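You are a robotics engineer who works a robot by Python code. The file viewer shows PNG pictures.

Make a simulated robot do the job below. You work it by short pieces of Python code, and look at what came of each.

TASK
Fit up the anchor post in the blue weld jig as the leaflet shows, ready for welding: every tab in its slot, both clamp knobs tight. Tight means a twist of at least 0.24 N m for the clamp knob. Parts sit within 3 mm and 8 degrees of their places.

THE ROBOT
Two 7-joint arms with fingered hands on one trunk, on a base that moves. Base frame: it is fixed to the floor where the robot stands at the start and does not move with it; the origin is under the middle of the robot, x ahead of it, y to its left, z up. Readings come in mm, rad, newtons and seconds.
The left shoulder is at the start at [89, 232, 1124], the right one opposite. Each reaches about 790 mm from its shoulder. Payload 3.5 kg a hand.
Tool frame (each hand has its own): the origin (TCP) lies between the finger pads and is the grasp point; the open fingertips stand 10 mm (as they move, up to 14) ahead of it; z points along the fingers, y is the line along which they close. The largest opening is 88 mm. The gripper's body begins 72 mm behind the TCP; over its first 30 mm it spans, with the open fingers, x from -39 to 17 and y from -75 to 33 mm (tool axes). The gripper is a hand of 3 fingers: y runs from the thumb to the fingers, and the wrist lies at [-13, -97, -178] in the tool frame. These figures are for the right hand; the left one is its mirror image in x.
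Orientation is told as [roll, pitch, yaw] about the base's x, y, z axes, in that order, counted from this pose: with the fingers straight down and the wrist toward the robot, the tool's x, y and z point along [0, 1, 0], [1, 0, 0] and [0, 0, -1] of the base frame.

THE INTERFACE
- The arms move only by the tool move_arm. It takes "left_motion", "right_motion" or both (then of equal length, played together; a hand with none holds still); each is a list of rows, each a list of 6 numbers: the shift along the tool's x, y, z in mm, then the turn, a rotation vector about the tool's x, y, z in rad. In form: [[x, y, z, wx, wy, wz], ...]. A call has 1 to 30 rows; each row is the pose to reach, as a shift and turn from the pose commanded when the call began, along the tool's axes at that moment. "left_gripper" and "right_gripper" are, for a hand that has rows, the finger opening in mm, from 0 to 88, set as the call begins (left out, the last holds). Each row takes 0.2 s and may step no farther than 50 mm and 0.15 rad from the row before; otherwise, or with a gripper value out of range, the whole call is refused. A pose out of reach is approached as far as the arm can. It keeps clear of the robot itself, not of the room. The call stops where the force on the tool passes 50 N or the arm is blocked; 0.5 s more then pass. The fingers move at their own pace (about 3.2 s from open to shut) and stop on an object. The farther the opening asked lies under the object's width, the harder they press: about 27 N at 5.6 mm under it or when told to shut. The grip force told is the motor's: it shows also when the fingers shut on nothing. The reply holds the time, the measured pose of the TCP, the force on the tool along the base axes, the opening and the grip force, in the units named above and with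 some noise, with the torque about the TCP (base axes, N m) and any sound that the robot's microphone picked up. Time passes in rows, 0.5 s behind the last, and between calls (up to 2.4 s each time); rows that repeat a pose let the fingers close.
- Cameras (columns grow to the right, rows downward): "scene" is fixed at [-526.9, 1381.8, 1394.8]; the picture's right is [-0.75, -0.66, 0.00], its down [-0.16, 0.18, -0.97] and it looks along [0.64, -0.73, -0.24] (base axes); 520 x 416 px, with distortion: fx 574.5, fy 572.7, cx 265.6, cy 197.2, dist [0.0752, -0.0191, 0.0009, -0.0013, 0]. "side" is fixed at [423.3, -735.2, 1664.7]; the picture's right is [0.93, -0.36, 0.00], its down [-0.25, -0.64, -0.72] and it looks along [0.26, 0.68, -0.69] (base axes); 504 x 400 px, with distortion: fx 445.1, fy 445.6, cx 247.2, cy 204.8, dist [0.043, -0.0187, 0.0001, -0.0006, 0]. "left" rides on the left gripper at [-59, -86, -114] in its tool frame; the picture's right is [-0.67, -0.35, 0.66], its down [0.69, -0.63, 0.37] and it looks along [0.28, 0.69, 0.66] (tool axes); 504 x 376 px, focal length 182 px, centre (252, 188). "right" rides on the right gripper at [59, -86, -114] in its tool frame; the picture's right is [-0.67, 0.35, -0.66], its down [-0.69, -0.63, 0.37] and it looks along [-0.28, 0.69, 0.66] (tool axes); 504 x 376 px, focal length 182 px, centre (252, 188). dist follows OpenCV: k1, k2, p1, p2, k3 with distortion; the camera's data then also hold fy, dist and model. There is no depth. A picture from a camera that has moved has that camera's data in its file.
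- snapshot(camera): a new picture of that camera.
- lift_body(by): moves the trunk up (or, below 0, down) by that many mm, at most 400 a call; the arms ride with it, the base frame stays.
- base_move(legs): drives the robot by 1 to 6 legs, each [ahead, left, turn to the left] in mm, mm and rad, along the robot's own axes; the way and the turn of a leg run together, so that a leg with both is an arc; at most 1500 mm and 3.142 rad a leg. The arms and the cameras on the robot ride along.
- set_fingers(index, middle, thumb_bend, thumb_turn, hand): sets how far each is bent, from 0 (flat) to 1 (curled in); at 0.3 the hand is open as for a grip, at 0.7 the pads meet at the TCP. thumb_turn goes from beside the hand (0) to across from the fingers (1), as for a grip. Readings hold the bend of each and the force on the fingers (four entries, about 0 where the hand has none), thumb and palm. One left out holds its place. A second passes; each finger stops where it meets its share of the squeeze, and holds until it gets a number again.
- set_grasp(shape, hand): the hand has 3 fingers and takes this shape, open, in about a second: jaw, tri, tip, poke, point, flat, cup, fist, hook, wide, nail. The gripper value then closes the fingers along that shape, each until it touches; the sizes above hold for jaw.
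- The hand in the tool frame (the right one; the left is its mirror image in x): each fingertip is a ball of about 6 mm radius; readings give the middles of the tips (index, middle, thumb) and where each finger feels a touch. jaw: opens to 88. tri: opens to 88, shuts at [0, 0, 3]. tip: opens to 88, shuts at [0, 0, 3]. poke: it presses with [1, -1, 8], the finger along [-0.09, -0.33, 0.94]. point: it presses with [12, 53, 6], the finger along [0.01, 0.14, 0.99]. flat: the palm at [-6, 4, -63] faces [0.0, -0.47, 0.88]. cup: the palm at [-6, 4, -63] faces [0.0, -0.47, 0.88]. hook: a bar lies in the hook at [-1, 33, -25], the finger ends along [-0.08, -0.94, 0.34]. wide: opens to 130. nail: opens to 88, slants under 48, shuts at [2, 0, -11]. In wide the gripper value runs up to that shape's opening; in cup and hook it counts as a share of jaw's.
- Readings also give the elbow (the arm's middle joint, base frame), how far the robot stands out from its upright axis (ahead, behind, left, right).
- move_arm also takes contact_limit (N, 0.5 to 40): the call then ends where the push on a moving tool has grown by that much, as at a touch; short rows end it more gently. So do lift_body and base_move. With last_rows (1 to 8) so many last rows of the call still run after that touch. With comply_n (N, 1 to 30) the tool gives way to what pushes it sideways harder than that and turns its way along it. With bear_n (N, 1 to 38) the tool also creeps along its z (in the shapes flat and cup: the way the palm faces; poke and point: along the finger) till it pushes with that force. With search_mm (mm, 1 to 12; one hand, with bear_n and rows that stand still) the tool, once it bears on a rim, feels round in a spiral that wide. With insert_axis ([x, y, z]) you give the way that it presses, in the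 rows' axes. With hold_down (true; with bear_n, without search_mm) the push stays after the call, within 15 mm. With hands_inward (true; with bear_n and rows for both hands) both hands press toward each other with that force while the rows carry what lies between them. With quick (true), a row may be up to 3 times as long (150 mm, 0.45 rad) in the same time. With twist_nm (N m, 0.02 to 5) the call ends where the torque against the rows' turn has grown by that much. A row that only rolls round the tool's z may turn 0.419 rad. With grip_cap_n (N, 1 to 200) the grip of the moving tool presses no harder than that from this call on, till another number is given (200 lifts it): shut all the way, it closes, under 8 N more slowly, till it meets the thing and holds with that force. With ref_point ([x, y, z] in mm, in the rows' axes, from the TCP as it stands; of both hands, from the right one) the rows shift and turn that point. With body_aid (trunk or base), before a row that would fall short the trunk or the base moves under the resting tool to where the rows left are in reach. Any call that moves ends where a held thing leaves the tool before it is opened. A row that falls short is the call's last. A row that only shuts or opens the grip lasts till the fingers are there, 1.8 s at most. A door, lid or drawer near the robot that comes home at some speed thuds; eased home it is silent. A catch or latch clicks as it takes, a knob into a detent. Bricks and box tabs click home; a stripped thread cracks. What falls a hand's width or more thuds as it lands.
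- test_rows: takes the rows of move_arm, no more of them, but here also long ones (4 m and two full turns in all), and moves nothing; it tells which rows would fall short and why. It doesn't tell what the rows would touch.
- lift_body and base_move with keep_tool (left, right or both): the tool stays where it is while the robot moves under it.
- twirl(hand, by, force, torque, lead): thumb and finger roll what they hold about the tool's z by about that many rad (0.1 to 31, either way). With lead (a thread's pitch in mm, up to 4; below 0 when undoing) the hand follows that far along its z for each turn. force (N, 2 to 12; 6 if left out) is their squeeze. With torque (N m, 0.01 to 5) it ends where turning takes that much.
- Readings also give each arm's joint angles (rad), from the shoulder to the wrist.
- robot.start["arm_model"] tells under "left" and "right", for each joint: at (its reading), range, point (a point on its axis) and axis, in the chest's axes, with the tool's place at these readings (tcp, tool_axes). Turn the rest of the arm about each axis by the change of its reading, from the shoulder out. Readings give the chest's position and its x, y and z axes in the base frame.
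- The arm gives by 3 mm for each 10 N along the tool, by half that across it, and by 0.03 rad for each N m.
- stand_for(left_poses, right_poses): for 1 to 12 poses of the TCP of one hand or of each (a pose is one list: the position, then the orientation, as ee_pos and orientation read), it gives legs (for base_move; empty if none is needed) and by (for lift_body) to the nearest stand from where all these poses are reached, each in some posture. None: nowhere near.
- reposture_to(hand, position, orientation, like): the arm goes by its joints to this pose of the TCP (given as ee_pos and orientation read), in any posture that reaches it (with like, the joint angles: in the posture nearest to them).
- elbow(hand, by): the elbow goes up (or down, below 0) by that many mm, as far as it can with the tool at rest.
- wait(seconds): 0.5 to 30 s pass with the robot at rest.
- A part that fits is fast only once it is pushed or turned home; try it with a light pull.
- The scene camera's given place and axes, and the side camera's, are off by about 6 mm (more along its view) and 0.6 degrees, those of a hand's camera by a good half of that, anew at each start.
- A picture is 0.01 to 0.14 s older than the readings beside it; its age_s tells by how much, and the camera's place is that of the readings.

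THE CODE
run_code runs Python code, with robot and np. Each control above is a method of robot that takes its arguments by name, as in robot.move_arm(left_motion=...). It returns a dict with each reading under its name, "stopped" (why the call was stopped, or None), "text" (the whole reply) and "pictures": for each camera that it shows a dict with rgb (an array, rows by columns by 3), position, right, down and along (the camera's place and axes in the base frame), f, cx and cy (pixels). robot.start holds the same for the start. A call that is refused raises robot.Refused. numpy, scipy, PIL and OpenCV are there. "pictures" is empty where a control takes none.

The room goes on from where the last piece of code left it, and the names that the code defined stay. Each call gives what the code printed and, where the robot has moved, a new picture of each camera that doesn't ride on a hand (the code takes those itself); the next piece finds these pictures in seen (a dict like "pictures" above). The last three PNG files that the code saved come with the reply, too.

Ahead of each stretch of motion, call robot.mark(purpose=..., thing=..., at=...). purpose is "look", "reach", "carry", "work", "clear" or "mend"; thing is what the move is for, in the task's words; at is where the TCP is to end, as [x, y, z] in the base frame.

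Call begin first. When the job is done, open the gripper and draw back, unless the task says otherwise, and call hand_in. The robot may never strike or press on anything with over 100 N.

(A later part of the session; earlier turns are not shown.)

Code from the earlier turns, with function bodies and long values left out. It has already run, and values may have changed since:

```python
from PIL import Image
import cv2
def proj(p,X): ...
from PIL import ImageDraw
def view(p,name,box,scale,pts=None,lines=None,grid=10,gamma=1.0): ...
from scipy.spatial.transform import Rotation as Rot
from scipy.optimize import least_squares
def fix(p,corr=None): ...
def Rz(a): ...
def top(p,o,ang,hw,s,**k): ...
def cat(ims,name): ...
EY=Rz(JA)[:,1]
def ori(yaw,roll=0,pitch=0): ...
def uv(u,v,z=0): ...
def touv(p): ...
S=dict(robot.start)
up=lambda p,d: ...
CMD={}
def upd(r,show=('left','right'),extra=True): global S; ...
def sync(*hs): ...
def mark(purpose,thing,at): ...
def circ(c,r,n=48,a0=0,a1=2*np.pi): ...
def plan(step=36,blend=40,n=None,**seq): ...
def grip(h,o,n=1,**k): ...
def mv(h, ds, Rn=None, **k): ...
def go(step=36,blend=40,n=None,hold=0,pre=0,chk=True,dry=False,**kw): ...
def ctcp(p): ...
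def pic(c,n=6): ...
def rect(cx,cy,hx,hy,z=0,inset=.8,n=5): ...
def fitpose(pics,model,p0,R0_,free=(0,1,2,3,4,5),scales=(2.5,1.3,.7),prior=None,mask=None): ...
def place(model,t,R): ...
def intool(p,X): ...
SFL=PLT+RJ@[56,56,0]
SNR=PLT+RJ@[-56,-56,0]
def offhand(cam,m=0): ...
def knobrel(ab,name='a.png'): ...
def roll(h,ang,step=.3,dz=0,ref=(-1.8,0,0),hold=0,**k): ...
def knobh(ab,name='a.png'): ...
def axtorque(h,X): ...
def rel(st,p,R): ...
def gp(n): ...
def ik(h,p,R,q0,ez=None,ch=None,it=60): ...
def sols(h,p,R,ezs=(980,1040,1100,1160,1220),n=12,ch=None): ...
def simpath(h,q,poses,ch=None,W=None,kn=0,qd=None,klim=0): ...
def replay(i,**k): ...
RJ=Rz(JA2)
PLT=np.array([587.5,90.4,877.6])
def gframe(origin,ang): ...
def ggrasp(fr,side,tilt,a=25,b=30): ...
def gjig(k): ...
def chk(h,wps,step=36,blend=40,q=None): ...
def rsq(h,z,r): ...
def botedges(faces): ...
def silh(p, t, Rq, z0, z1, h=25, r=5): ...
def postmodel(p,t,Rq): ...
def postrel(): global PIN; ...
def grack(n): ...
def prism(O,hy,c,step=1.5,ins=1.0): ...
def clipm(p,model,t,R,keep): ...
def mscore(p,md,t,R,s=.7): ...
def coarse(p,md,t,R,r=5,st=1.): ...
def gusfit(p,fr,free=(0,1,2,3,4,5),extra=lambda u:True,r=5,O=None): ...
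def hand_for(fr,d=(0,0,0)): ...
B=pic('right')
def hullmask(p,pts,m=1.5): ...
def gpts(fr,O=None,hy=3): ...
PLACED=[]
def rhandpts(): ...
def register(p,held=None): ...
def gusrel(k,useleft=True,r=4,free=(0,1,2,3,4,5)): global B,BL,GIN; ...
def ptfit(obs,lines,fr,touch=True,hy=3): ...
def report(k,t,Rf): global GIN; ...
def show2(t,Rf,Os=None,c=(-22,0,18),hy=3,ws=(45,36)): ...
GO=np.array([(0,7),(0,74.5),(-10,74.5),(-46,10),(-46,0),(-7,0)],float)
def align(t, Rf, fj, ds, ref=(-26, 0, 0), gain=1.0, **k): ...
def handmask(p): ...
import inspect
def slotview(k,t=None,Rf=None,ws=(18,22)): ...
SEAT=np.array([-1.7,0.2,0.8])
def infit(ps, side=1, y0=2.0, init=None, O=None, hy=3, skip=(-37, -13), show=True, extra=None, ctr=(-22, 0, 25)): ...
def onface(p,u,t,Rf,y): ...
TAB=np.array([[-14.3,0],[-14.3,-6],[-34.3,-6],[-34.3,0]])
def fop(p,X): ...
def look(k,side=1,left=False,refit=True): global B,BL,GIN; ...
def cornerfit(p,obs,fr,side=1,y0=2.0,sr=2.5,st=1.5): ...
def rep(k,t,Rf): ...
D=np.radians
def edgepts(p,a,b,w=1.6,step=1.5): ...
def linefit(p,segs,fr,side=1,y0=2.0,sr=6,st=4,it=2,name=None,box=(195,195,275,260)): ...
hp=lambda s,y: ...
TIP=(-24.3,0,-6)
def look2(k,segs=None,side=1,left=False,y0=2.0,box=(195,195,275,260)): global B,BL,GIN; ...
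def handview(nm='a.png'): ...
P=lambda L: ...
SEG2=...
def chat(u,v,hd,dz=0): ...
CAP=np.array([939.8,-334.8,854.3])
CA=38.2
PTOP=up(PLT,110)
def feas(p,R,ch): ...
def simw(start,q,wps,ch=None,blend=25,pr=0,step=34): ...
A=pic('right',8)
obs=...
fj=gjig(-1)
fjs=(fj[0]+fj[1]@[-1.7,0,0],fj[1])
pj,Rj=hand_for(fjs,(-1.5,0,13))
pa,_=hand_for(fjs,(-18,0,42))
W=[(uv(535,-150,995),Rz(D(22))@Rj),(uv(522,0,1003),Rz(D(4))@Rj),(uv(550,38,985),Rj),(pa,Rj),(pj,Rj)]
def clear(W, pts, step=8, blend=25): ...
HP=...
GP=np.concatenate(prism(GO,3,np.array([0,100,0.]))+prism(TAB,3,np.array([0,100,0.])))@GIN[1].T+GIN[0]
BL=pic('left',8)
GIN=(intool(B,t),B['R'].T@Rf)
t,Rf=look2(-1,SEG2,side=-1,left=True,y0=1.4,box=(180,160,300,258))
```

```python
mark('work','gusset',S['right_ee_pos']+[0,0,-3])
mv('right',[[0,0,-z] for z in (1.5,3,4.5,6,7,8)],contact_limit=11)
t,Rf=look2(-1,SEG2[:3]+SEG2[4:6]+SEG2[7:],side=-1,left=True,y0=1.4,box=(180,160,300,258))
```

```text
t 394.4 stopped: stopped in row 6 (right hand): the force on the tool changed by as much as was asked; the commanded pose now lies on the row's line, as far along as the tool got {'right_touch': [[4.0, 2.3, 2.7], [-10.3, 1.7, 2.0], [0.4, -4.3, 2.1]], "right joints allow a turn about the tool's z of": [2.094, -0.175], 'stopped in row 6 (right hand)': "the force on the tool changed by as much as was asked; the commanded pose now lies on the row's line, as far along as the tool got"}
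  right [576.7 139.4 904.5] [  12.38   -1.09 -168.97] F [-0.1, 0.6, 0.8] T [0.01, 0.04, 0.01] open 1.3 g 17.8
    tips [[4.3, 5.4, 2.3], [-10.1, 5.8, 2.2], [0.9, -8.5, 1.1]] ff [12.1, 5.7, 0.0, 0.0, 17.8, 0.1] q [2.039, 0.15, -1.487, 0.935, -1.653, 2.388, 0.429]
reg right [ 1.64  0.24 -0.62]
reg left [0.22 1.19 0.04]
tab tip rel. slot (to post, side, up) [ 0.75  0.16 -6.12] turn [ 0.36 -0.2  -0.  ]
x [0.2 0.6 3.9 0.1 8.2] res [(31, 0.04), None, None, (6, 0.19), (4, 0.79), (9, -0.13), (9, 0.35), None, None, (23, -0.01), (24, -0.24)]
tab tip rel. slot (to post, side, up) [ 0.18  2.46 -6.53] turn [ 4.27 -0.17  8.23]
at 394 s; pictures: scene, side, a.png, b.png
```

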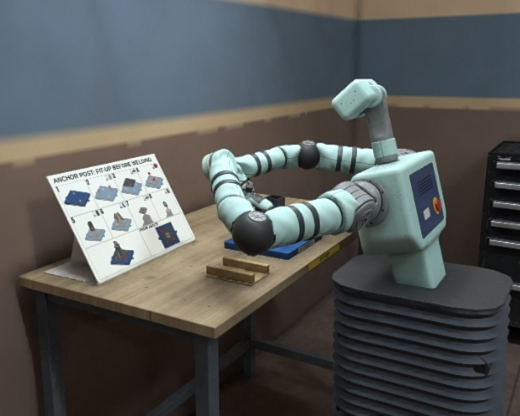

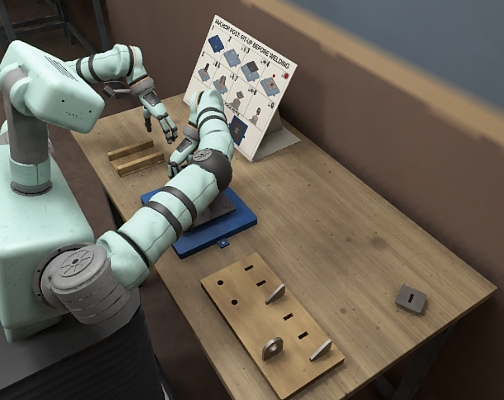

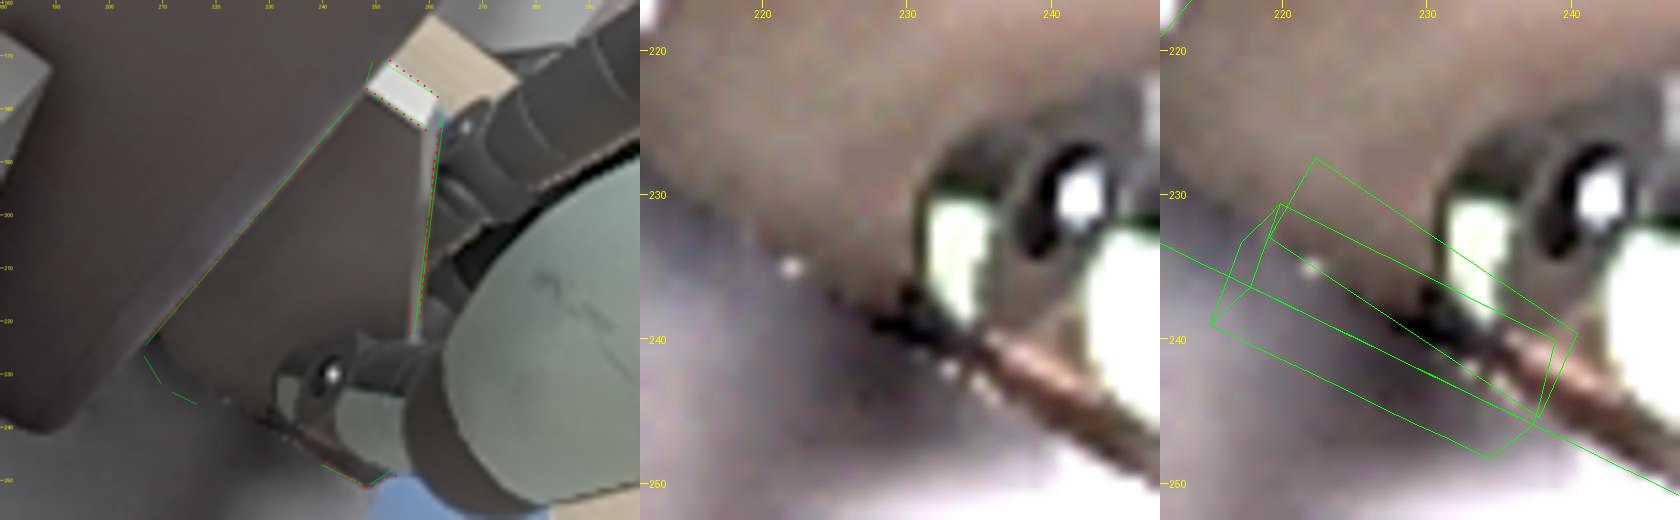

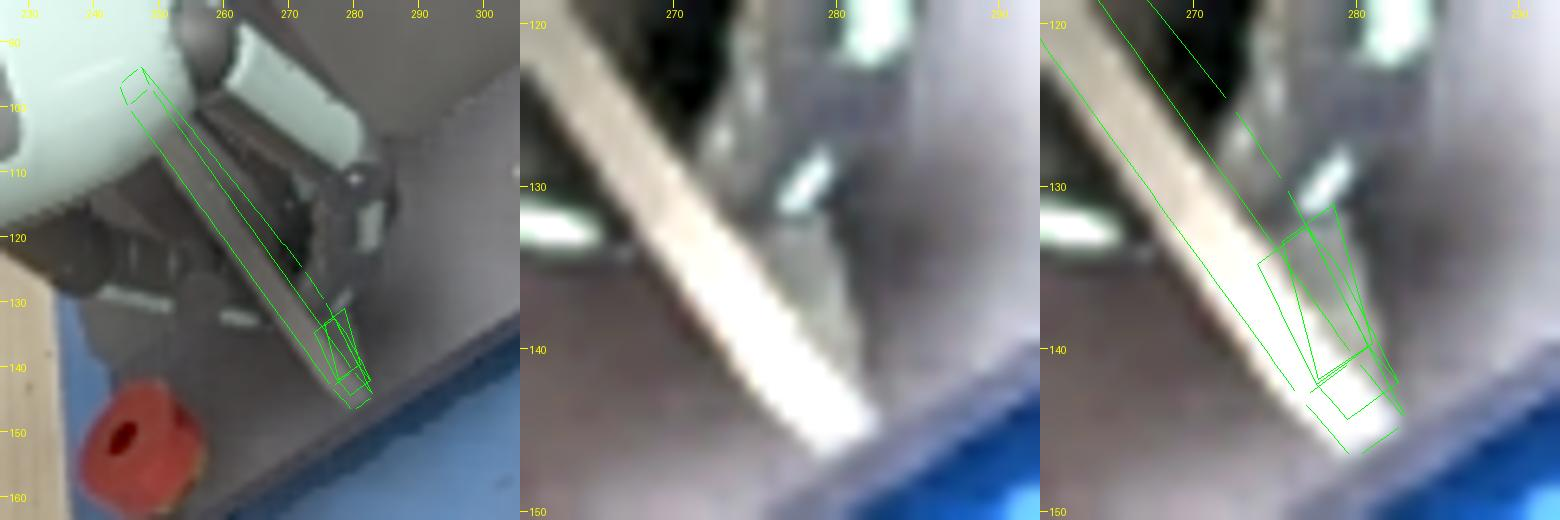

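```python
PLACED.append((gjig(-1)[0]+gjig(-1)[1]@SEAT,gjig(-1)[1]))
p0,R0c=CMD['right'];Rc=ori(CA-90)
W=[(up(p0,45)+18*EY,R0c),(uv(580,22,1022),Rz(D(5))@R0c),(uv(600,-110,1025),ori(-140)),(uv(700,-350,985),ori(-85)),(up(CAP,50),Rc)]
o=chk('right',W,step=40,blend=25);go(right=W,step=40,blend=25,dry=True)
HP2=HP.copy();HP2[:4,1]*=3.3;HP2[4:8,1]*=1.45
clear(W,HP);clear(W,HP2)
```

```text
right 22 rows; elbow z min 1108.0 end [ 513. -470. 1147.] q [ 2.01  1.14 -2.01  1.08 -2.1   1.42 -2.02] err 0.0
22 rows every row is in reach
right fingertips at the last pose, as now bent (base frame): [[946.0, -336.0, 898.0], [935.0, -346.0, 899.0], [934.0, -329.0, 899.0]]
[12, 10, 10, 11, 16, 23, 20, 21, 24, 26, 23, 23, 24, 25, 26, 32, 41, 52, 63, 75, 87, 100, 112, 123, 134, 146, 155, 162, 170, 179, 189, 199, 210, 221, 233, 245, 256, 268, 280, 292, 305, 318, 330, 342, 353, 365, 378, 391, 404, 418, 426]
[6, 11, 25, 31, 31, 28, 25, 26, 27, 28, 26, 26, 27, 28, 30, 31, 36, 44, 53, 63, 74, 86, 97, 109, 121, 134, 146, 159, 169, 179, 189, 199, 210, 221, 233, 244, 256, 268, 280, 292, 305, 318, 330, 342, 353, 365, 378, 391, 404, 418, 426]
at 394 s; pictures: scene, side
```

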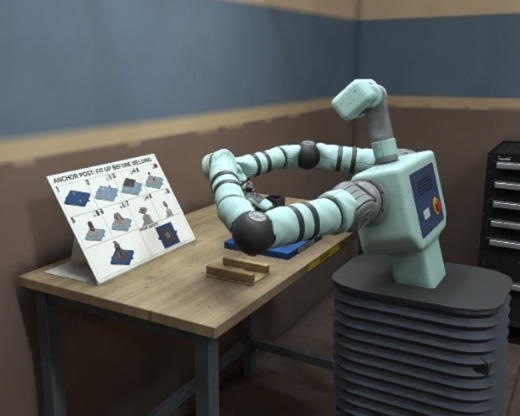

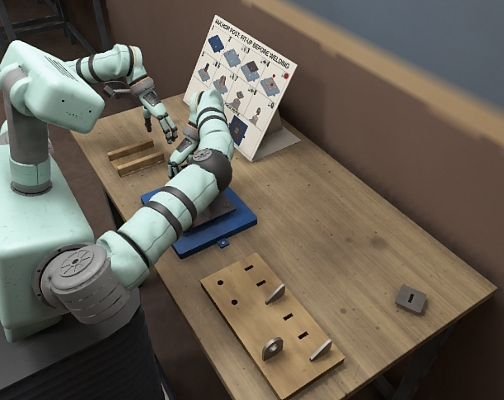

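```python
mark('clear','gusset',W[0][0])
grip('right',18);sync('right')
mark('reach','cap',CAP)
go(right=W,step=36,blend=25,right_gripper=70)
A=pic('right',8);AC=A;SD=pic('side',10)
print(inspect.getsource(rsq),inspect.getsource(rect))
ims=[top(fix(p),CAP,D(CA),45,7,gamma=.8) for p in (A,SD)]
u=proj(fix(A),CAP)[0].astype(int);view(fix(A),'/tmp/1.jpg',(u[0]-45,u[1]-45,u[0]+45,u[1]+45),7,gamma=.7);cat(ims+[Image.open('/tmp/1.jpg').copy()],'a.png')
BL=pic('left',8);register(BL);u=proj(fix(BL),PLT+[0,0,40])[0].astype(int)
L=sum([place(prism(GO,3,f[1].T@(fix(BL)['position']-f[0])),*f) for f in (PLACED[0],PLACED[2],PLACED[3])],[])
view(fix(BL),'/tmp/1.jpg',(u[0]-65,u[1]-65,u[0]+65,u[1]+65),6.5,gamma=.7,lines=L);i1=Image.open('/tmp/1.jpg').copy()
u=proj(fix(SD),PLT+[0,0,40])[0].astype(int);view(fix(SD),'/tmp/1.jpg',(u[0]-45,u[1]-45,u[0]+45,u[1]+45),845/90,gamma=.7);cat([i1,Image.open('/tmp/1.jpg').copy()],'b.png')
```

```text
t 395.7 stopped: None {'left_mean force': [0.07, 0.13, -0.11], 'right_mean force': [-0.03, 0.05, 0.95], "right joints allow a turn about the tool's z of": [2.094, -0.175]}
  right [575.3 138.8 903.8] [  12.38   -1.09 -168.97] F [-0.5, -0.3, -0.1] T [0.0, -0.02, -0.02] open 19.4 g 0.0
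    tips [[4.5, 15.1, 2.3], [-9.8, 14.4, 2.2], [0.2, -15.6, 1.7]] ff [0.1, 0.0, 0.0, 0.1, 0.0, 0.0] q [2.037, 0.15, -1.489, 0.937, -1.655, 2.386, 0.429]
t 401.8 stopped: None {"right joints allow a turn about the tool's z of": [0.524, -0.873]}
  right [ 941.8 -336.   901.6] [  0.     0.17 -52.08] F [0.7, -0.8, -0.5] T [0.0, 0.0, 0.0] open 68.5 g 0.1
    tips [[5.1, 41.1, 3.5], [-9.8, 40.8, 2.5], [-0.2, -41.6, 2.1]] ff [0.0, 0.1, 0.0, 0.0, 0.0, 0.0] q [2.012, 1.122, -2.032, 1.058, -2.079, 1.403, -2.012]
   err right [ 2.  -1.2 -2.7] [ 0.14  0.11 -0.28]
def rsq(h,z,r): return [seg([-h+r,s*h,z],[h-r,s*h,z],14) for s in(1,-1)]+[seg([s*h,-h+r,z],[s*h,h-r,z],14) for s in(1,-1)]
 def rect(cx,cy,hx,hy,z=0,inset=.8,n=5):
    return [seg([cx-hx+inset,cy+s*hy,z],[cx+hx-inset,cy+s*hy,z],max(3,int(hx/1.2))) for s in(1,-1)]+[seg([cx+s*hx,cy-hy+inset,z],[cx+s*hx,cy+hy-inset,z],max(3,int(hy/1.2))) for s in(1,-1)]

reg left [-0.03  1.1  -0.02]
at 402 s; pictures: scene, side, a.png, b.png
```

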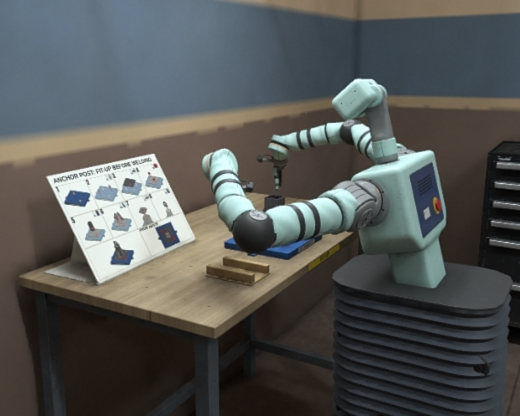

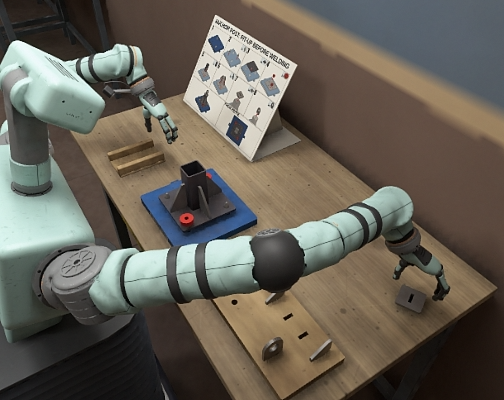

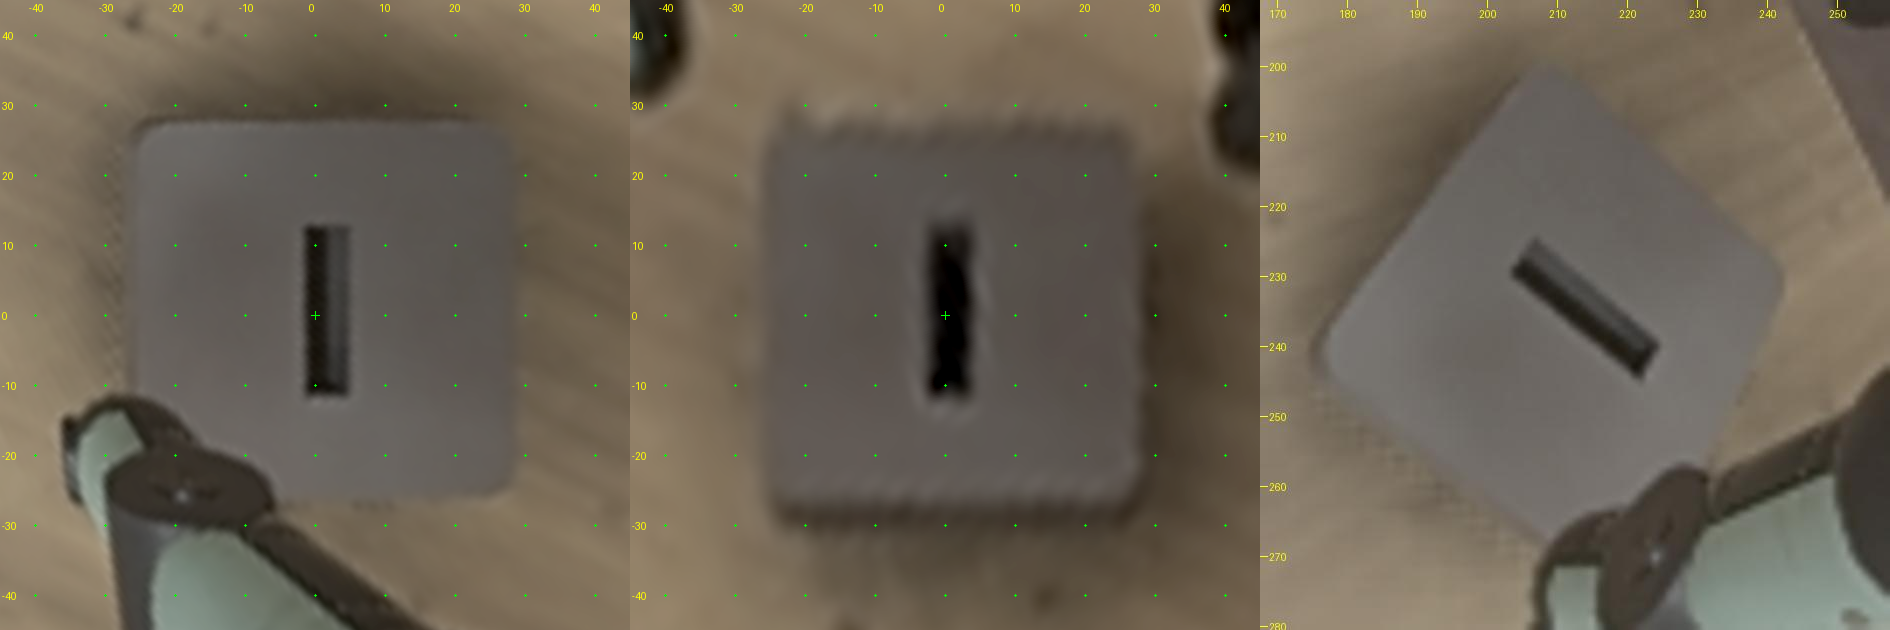

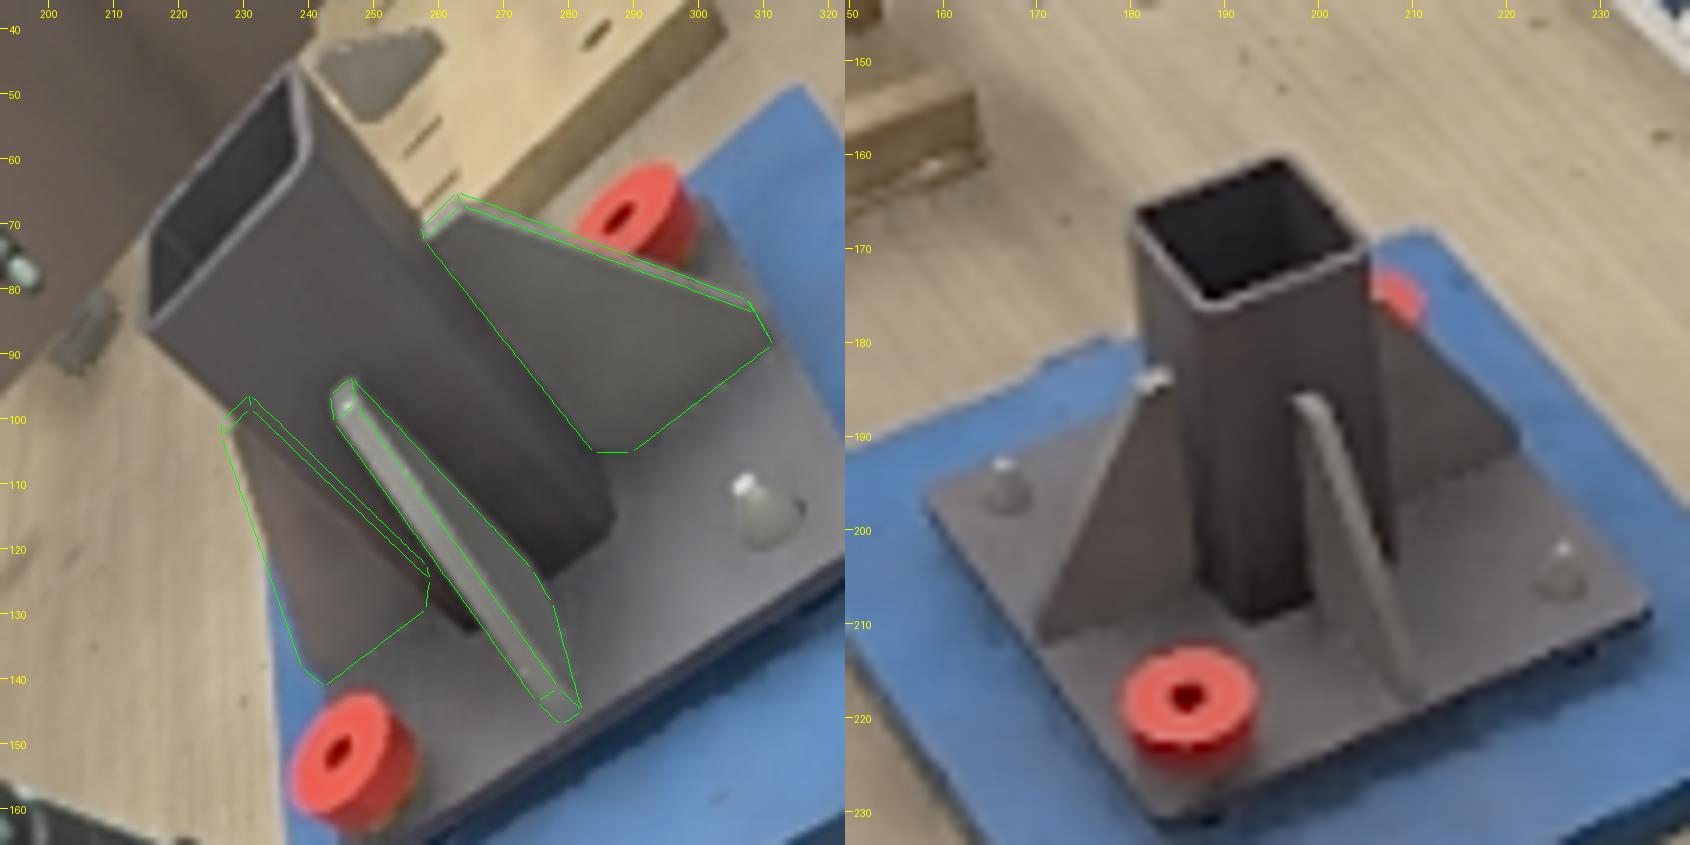

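```python
RC=Rz(D(CA))
CAPM=rsq(27,0,5)+rect(0,0,12.15,3.15)
hm=handmask(A);tc_,Rcap=fitpose([A],clipm(A,CAPM,CAP+Rc@[.7,1.7,0],RC,hm),CAP+Rc@[.7,1.7,0],RC,free=(0,1,5),scales=(1.,.7))
ca=np.degrees(np.arctan2(Rcap[1,0],Rcap[0,0]));Rc=ori((ca+CA)/2-90)
pc=tc_+Rc@[1,0.8,0];pc[2]=853.5
go(right=[(pc,Rc)],step=26,contact_limit=5)
A=pic('right',8);SD=pic('side',10)
t,Rf=fitpose([A],clipm(A,CAPM,tc_,Rcap,handmask(A)),tc_,Rcap,free=(0,1,5),scales=(2,1.,.7));print('cap in tool',intool(A,t))
t2,Rf2=fitpose([A],clipm(A,CAPM,t,Rf,handmask(A)),t,Rf,scales=(1.,.7));print('cap in tool',intool(A,t2))
ims=[]
for p,w in((A,60),(SD,28)):
    u=proj(fix(p),t)[0].astype(int);view(fix(p),'/tmp/1.jpg',(u[0]-w,u[1]-w,u[0]+w,u[1]+w),420/w,gamma=.7,lines=place(CAPM,t,Rf));ims.append(Image.open('/tmp/1.jpg').copy())
cat(ims,'a.png')
```

```text
fit [ 941.39 -335.72  854.3 ] [ 0.    0.   38.58] score 7.4
t 404.3 stopped: None {"right joints allow a turn about the tool's z of": [0.524, -0.873]}
  right [ 942.2 -333.6  851.3] [ -0.06   0.   -51.51] F [0.2, 0.0, 0.1] T [0.01, -0.02, -0.01] open 68.5 g 0.0
    tips [[5.1, 41.1, 3.5], [-9.8, 40.8, 2.5], [-0.2, -41.6, 2.1]] ff [0.1, 0.0, 0.0, 0.0, 0.1, 0.0] q [1.916, 1.094, -2.016, 1.059, -2.091, 1.319, -1.922]
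   err right [-0.47  2.12 -2.2 ] [-0.04  0.04  0.1 ]
fit [ 941.43 -334.55  854.3 ] [ 0.    0.   39.31] score 8.4
cap in tool [-0.86 -0.   -2.27]
fit [ 941.56 -337.06  851.51] [-2.06  1.29 37.6 ] score 8.89
cap in tool [-2.32  2.03  0.52]
at 404 s; pictures: scene, side, a.png
```

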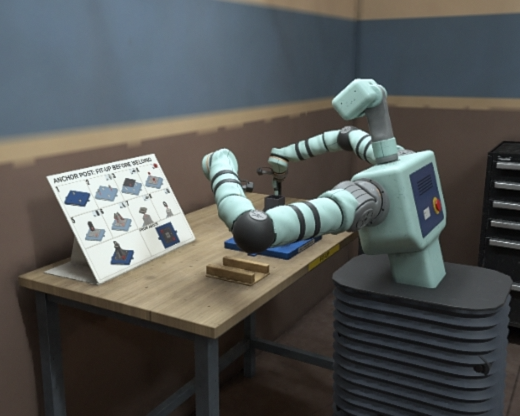

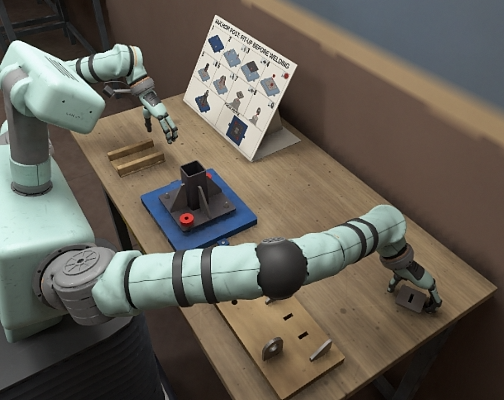

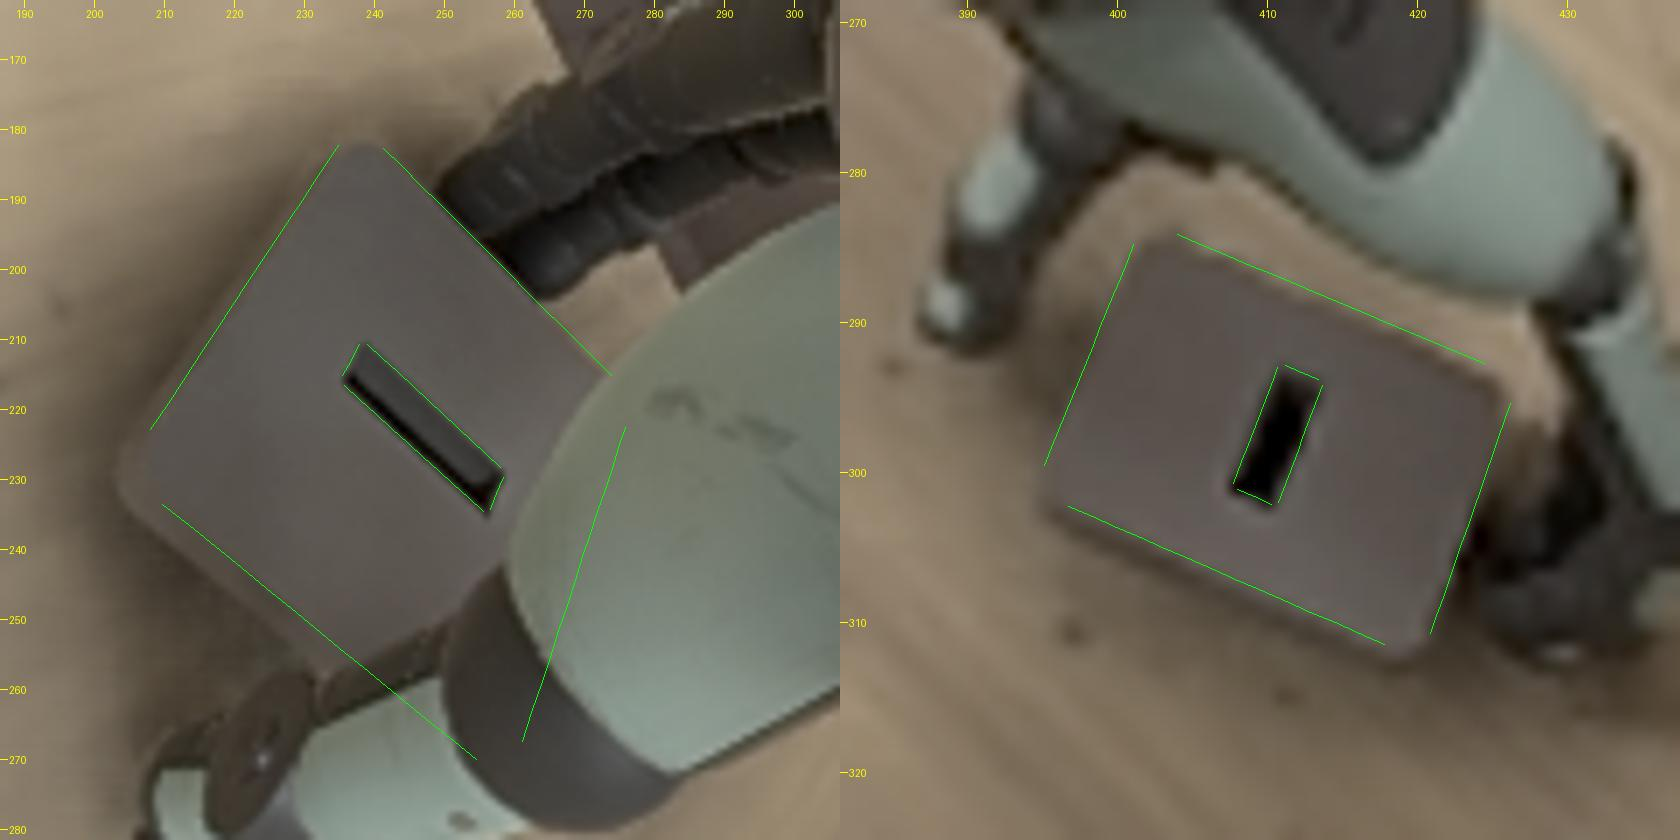

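```python
mv('right',[Rc@[0,1,0]+[0,0,.6]]*5,right_gripper=44,grip_cap_n=20)
if S['right_grasp_force']<10: grip('right',44);sync('right')
A=pic('right',8)
t,Rf=fitpose([A],clipm(A,CAPM,t+[0,-.9,-1],Rcap,handmask(A)),t+[0,-.9,-1],Rcap,free=(0,1,5),scales=(2,1.,.7));print('cap in tool',intool(A,t))
u=proj(fix(A),t)[0].astype(int);w=60;view(fix(A),'a.png',(u[0]-w,u[1]-w,u[0]+w,u[1]+w),420/w,gamma=.7,lines=place(CAPM,t,Rf))
```

```text
t 405.7 stopped: None {'left_mean force': [0.02, 0.05, -0.12], 'right_mean force': [-0.21, 0.05, -0.02], 'right_touch': [[4.0, 27.6, 2.8], [-9.6, 27.3, 3.2], [-0.3, -26.4, 3.3]], "right joints allow a turn about the tool's z of": [0.524, -0.873]}
  right [ 943.6 -334.6  853.6] [ -0.11   0.23 -51.62] F [-0.6, -0.6, 0.3] T [0.03, 0.01, 0.01] open 45.8 g 14.1
    tips [[5.2, 31.0, 2.7], [-9.1, 31.9, 3.7], [-0.3, -30.3, 3.5]] ff [11.6, 5.8, 0.0, 0.0, 17.1, 0.1] q [1.918, 1.094, -2.016, 1.054, -2.089, 1.321, -1.929]
fit [ 941.93 -335.89  853.3 ] [ 0.   0.  39.5] score 8.92
cap in tool [-1.66  0.61  0.59]
at 406 s; pictures: scene, side, a.png
```

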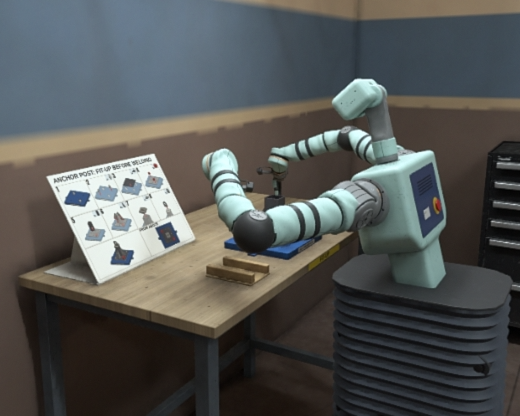

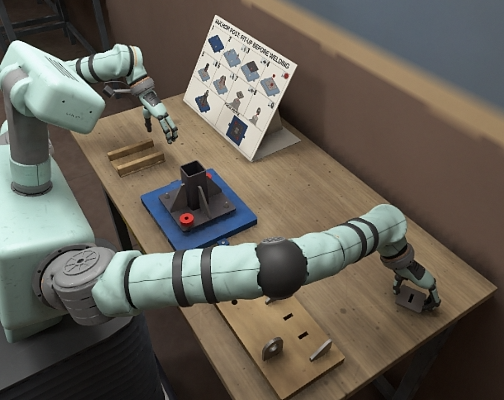

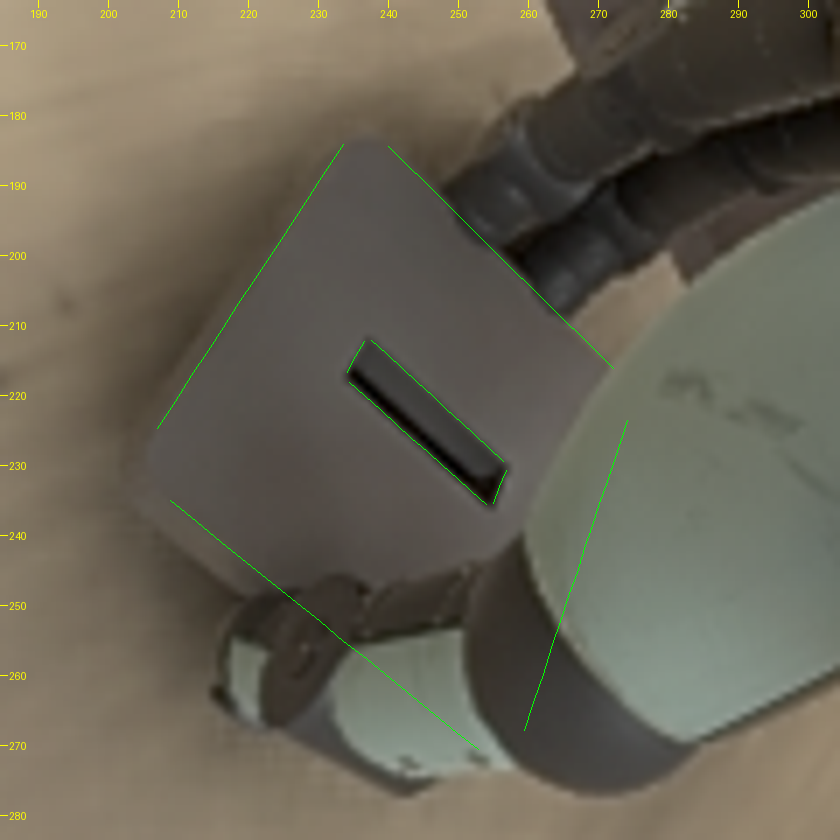

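```python
GIN=(np.array([-1.2,0,-.2]),A['R'].T@Rz(D(39.0)))
FC=(up(PTOP,6),Rz(D(102)))
pj,Rj=hand_for(FC,(0,0,19));p0,R0c=CMD['right']
mark('carry','cap',hand_for(FC)[0])
W=[(up(p0,45),R0c),(uv(690,-230,1010),Rz(D(-22))@Rj),(up(pj,22)-25*EY,Rj),(pj,Rj)]
chk('right',W,blend=25)
go(right=W,step=34,blend=25)
def caplook(refit=True):
    global B,BL,SD,SC
    B=pic('right',8);BL=pic('left',8);SD=pic('side',10);SC=pic('scene',10)
    t,Rf=ctcp(B)+B['R']@GIN[0],B['R']@GIN[1];held=np.concatenate(place(rsq(27,0,0)+rsq(27,-6,0)+rsq(22,-14,0),t,Rf))
    register(B,held);register(BL,held);t,Rf=ctcp(B)+B['R']@GIN[0],B['R']@GIN[1]
    rp=lambda t,Rf:print('cap rel. seat (u,v,z)',RJ.T@(t-FC[0]),'turn',np.degrees(RJ.T@Rot.from_matrix(Rf@FC[1].T).as_rotvec()))
    rp(t,Rf)
    if refit: t,Rf=fitpose([B],clipm(B,CAPM,t,Rf,handmask(B)),t,Rf,free=(0,1,5),scales=(1.5,1.,.7));rp(t,Rf)
    capshow(t,Rf);return t,Rf
def capshow(t,Rf):
    for nm,ov in(('a.png',1),('b.png',0)):
        ims=[]
        for p,w in((B,62),(BL,32),(SD,24),(SC,18)):
            u=proj(fix(p),t+[0,0,-10])[0].astype(int);L=place(CAPM+(rsq(27,-6,5)+rsq(21.7,-14,4) if p is BL else []),t,Rf)+p.get('md',[])+place(rsq(25,110,5),PLT,RJ)
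            view(fix(p),'/tmp/1.jpg',(u[0]-w,u[1]-w,u[0]+w,u[1]+w),(300 if w>30 else 190)/w,gamma=.6,lines=L if ov else None);ims.append(Image.open('/tmp/1.jpg').copy())
        cat(ims,nm)
t,Rf=caplook()
```

```text
right 20 rows; elbow z min 1128.0 end [ 494. -317. 1281.] q [ 2.57  0.72 -1.64  2.04 -2.01  1.59 -1.74] err 0.0
t 411.0 stopped: None {'right_touch': [[5.3, 28.0, 2.7], [-9.4, 28.0, 3.6], [1.4, -26.2, 3.4]], "right joints allow a turn about the tool's z of": [5.236, -1.047]}
  right [ 582.3   87.9 1010.9] [ 0.    0.17 11.52] F [0.1, 0.3, -1.9] T [-0.01, -0.02, -0.01] open 46.8 g 14.1
    tips [[5.2, 31.0, 2.7], [-8.8, 30.8, 3.8], [1.0, -30.1, 2.8]] ff [8.8, 4.5, 0.1, 0.0, 13.2, 0.1] q [2.559, 0.723, -1.632, 2.066, -2.03, 1.593, -1.724]
   err right [-4.96 -3.68 -1.5 ] [ 0.12 -0.03  0.14]
reg right [-0.41 -0.16  0.26]
reg left [-0.76  1.16  0.89]
cap rel. seat (u,v,z) [-3.9  -1.35 17.21] turn [ 0.11 -0.06  0.14]
fit [ 583.01   88.97 1010.81] [ -0.06  -0.11 100.87] score 13.98
cap rel. seat (u,v,z) [-4.69 -0.47 17.21] turn [ 0.11 -0.06 -1.13]
at 411 s; pictures: scene, side, a.png, b.png
```

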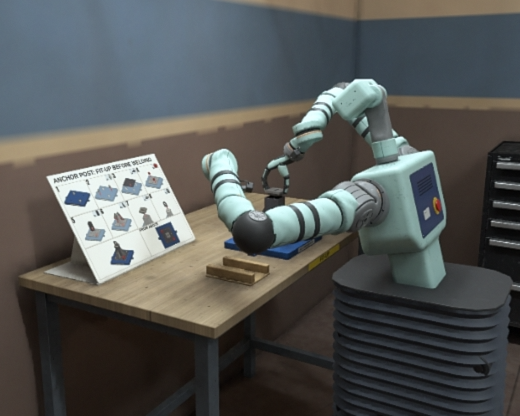

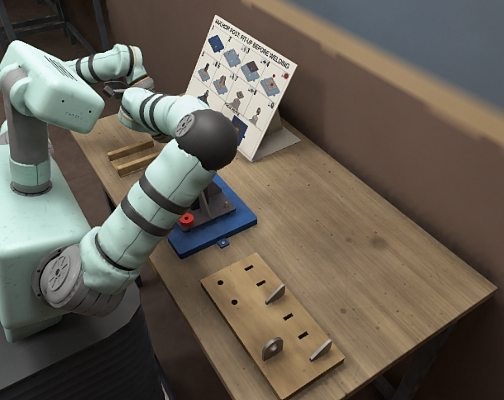

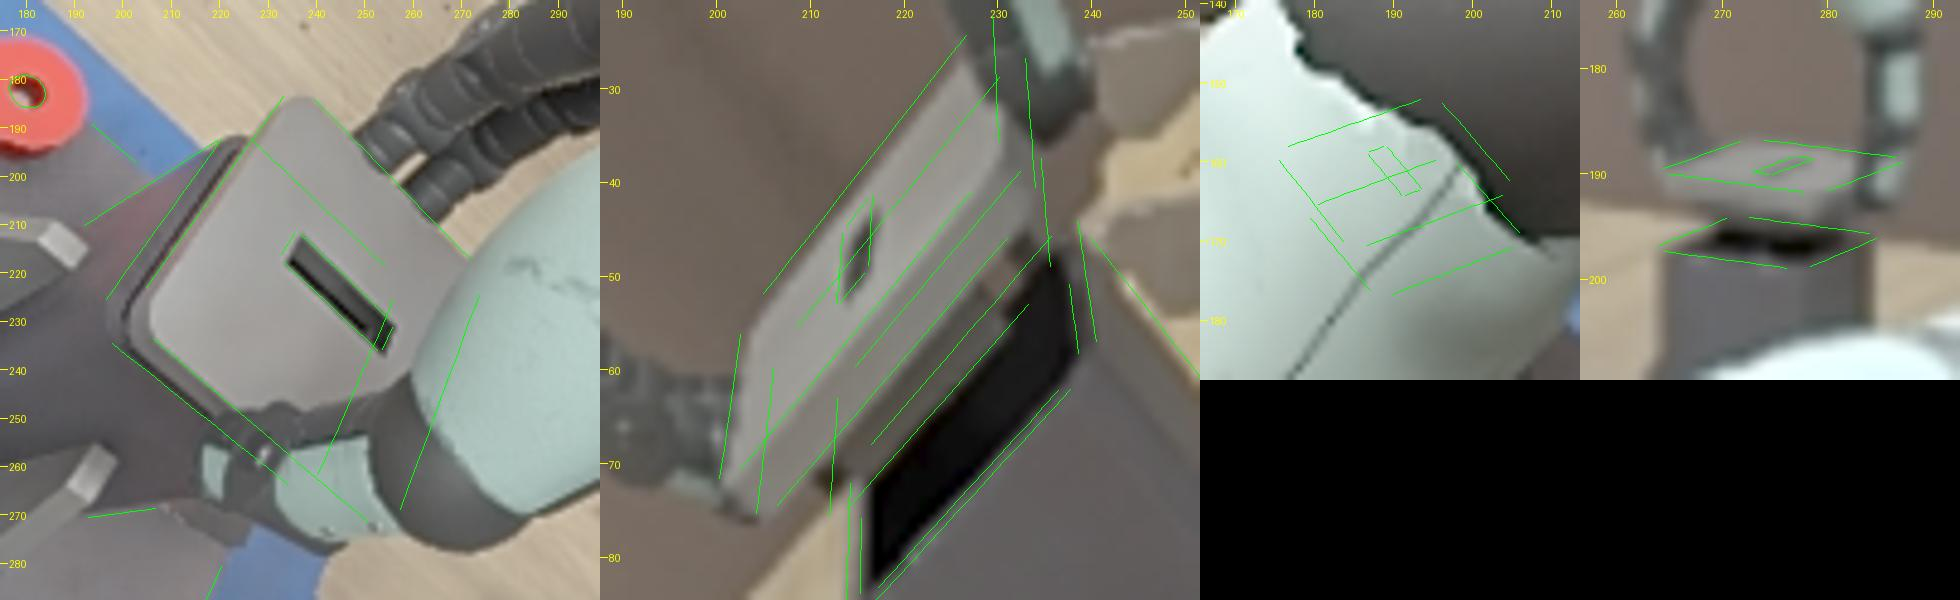

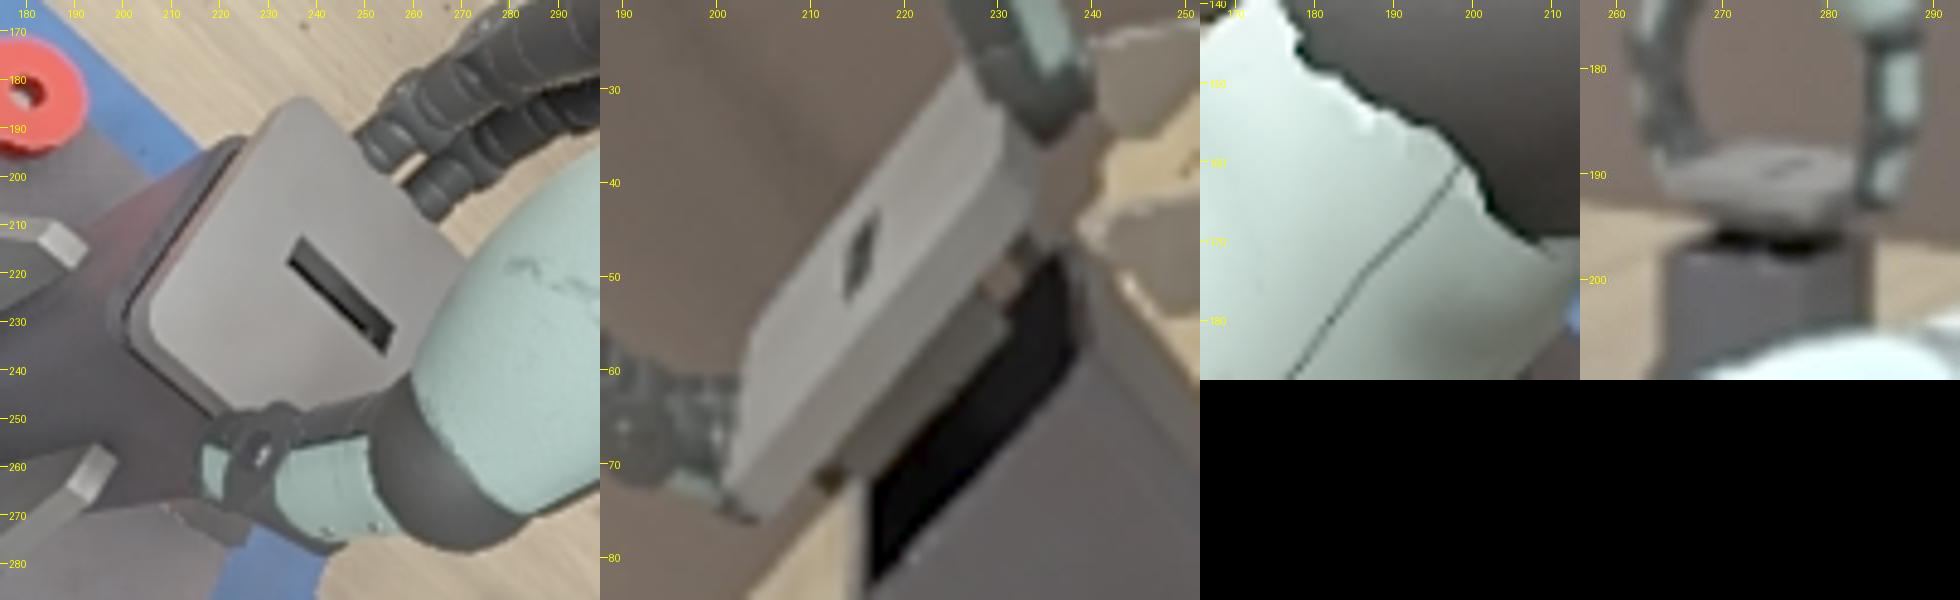

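```python
def lfit(items,t0,R0,free=(0,1,2,3,4,5),st=3,sr=3,it=3,w=1.5,quiet=False):
    # items: (picture,[segments in part frame]); sub-pixel edge fit
    free=list(free)
    def ps(y): x=np.zeros(6);x[free]=y;return t0+x[:3],cv2.Rodrigues(D(x[3:]))[0]@R0
    y=np.zeros(len(free));al=[(p,fix(p),np.array(s,float)) for p,L in items for s in L];sg=np.array([st]*3+[sr]*3)[free]
    for _ in range(it):
        t,R=ps(y);E=[edgepts(p,*proj(q,s@R.T+t),w=w) for p,q,s in al]
        def rs(y):
            t,R=ps(y);r=[]
            for (p,q,s),e in zip(al,E):
                a,c=proj(q,s@R.T+t);d=(c-a)/np.linalg.norm(c-a);ww=e[:,:2]-a;r.append(d[0]*ww[:,1]-d[1]*ww[:,0])
            return r
        y=least_squares(lambda y:np.r_[np.concatenate(rs(y))/.4,y/sg],y,loss='soft_l1').x
    if not quiet: print('x',y.round(2),'res',[(len(r),round(float(r.mean()),2)) if len(r) else None for r in rs(y)])
    global LE;LE=[(p,e) for (p,q,s),e in zip(al,E)];return ps(y)
def lshow(p,c,w,lines,size=800,gamma=.6,dots=None):
    u=proj(fix(p),c)[0].astype(int);box=(u[0]-w,u[1]-w,u[0]+w,u[1]+w);sc=size/2/w;view(fix(p),'/tmp/1.png.jpg',box,sc,gamma=gamma,lines=lines);im=Image.open('/tmp/1.png.jpg').copy();dr=ImageDraw.Draw(im)
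    for q,e in (LE if dots is None else dots):
        if q is p:
            for x in e: X,Y=(x[0]-box[0]+.5)*sc,(x[1]-box[1]+.5)*sc;dr.ellipse([X-2,Y-2,X+1,Y+1],fill=(255,0,0))
    return im
FC=(up(PTOP,8),Rz(D(102)))
# post rim (jig axes): inner edges near and left
RIMB=[((-22,-2,0),(-22,17,0)),((-17,22,0),(17,22,0))]
RIML=[((-22,-17,0),(-22,17,0)),((-17,22,0),(17,22,0)),((22,-12,0),(22,17,0))]
tb,Rb=lfit([(B,RIMB+[((-25,-2,0),(-25,17,0))])],PTOP,RJ,free=(0,1,5),w=1.2);LEa=LE;print('rim by right',RJ.T@(tb-PTOP))
tl,Rl=lfit([(BL,RIML)],PTOP,RJ,free=(0,2));LEa+=LE;print('rim by left',RJ.T@(tl-PTOP))
BL['position']=BL['position']-(tl-PTOP)
# cap frame: x along +v, y along -u
CB=[((27,-21,0),(27,21,0)),((-7,-27,0),(21,-27,0)),((10,27,0),(21,27,0)),((-11,3.15,0),(11,3.15,0)),((-11,-3.15,0),(11,-3.15,0)),((12.15,-2,0),(12.15,2,0)),((-12.15,-2,0),(-12.15,2,0))]
CL=[((-27,-21,0),(-27,15,0)),((27,-21,0),(27,21,0)),((27,-21,-8),(27,21,-8)),((-21,-27,0),(21,-27,0))]
t2,Rf2=lfit([(B,CB),(BL,CL)],t,Rf);LEa+=LE
rp=lambda t,Rf:print('cap rel. seat (u,v,z)',RJ.T@(t-FC[0]),'turn',np.degrees(RJ.T@Rot.from_matrix(Rf@FC[1].T).as_rotvec()))
rp(t2,Rf2);print(intool(B,t2))
f=lambda L,t,R:[np.array(s,float)@R.T+t for s in L]
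TB=[((21.8,-15,-8),(21.8,-15,-14)),((21.8,15,-8),(21.8,15,-14)),((21.8,-15,-14),(21.8,15,-14)),((15,21.8,-8),(15,21.8,-14)),((15,-21.8,-8),(15,-21.8,-14))]
cat([lshow(B,t2+[0,0,-8],48,f(CB,t2,Rf2)+f(RIMB,PTOP,RJ),dots=LEa),lshow(BL,t2+[0,0,-10],32,f(CL+TB,t2,Rf2)+f(RIML,PTOP,RJ),dots=LEa)],'a.png')
```

```text
x [ 0.37 -1.07 -0.48] res [None, (23, 0.0), (1, 0.0)]
rim by right [ 0.13 -1.13  0.  ]
x [-0.26  0.24] res [(4, 0.12), (18, 0.02), (7, -0.1)]
rim by left [-0.25  0.05  0.24]
x [ 0.53  0.55 -0.97  1.15  0.23  0.54] res [(29, -0.01), (20, -0.08), (11, -0.19), (18, 0.16), (16, 0.06), None, None, (19, 0.01), (24, 0.12), (9, -1.63), (10, -0.32)]
cap rel. seat (u,v,z) [-4.06 -0.04 14.24] turn [ 1.29 -0.06 -0.59]
[ 0.11 -0.16  0.77]
at 411 s; pictures: a.png
```

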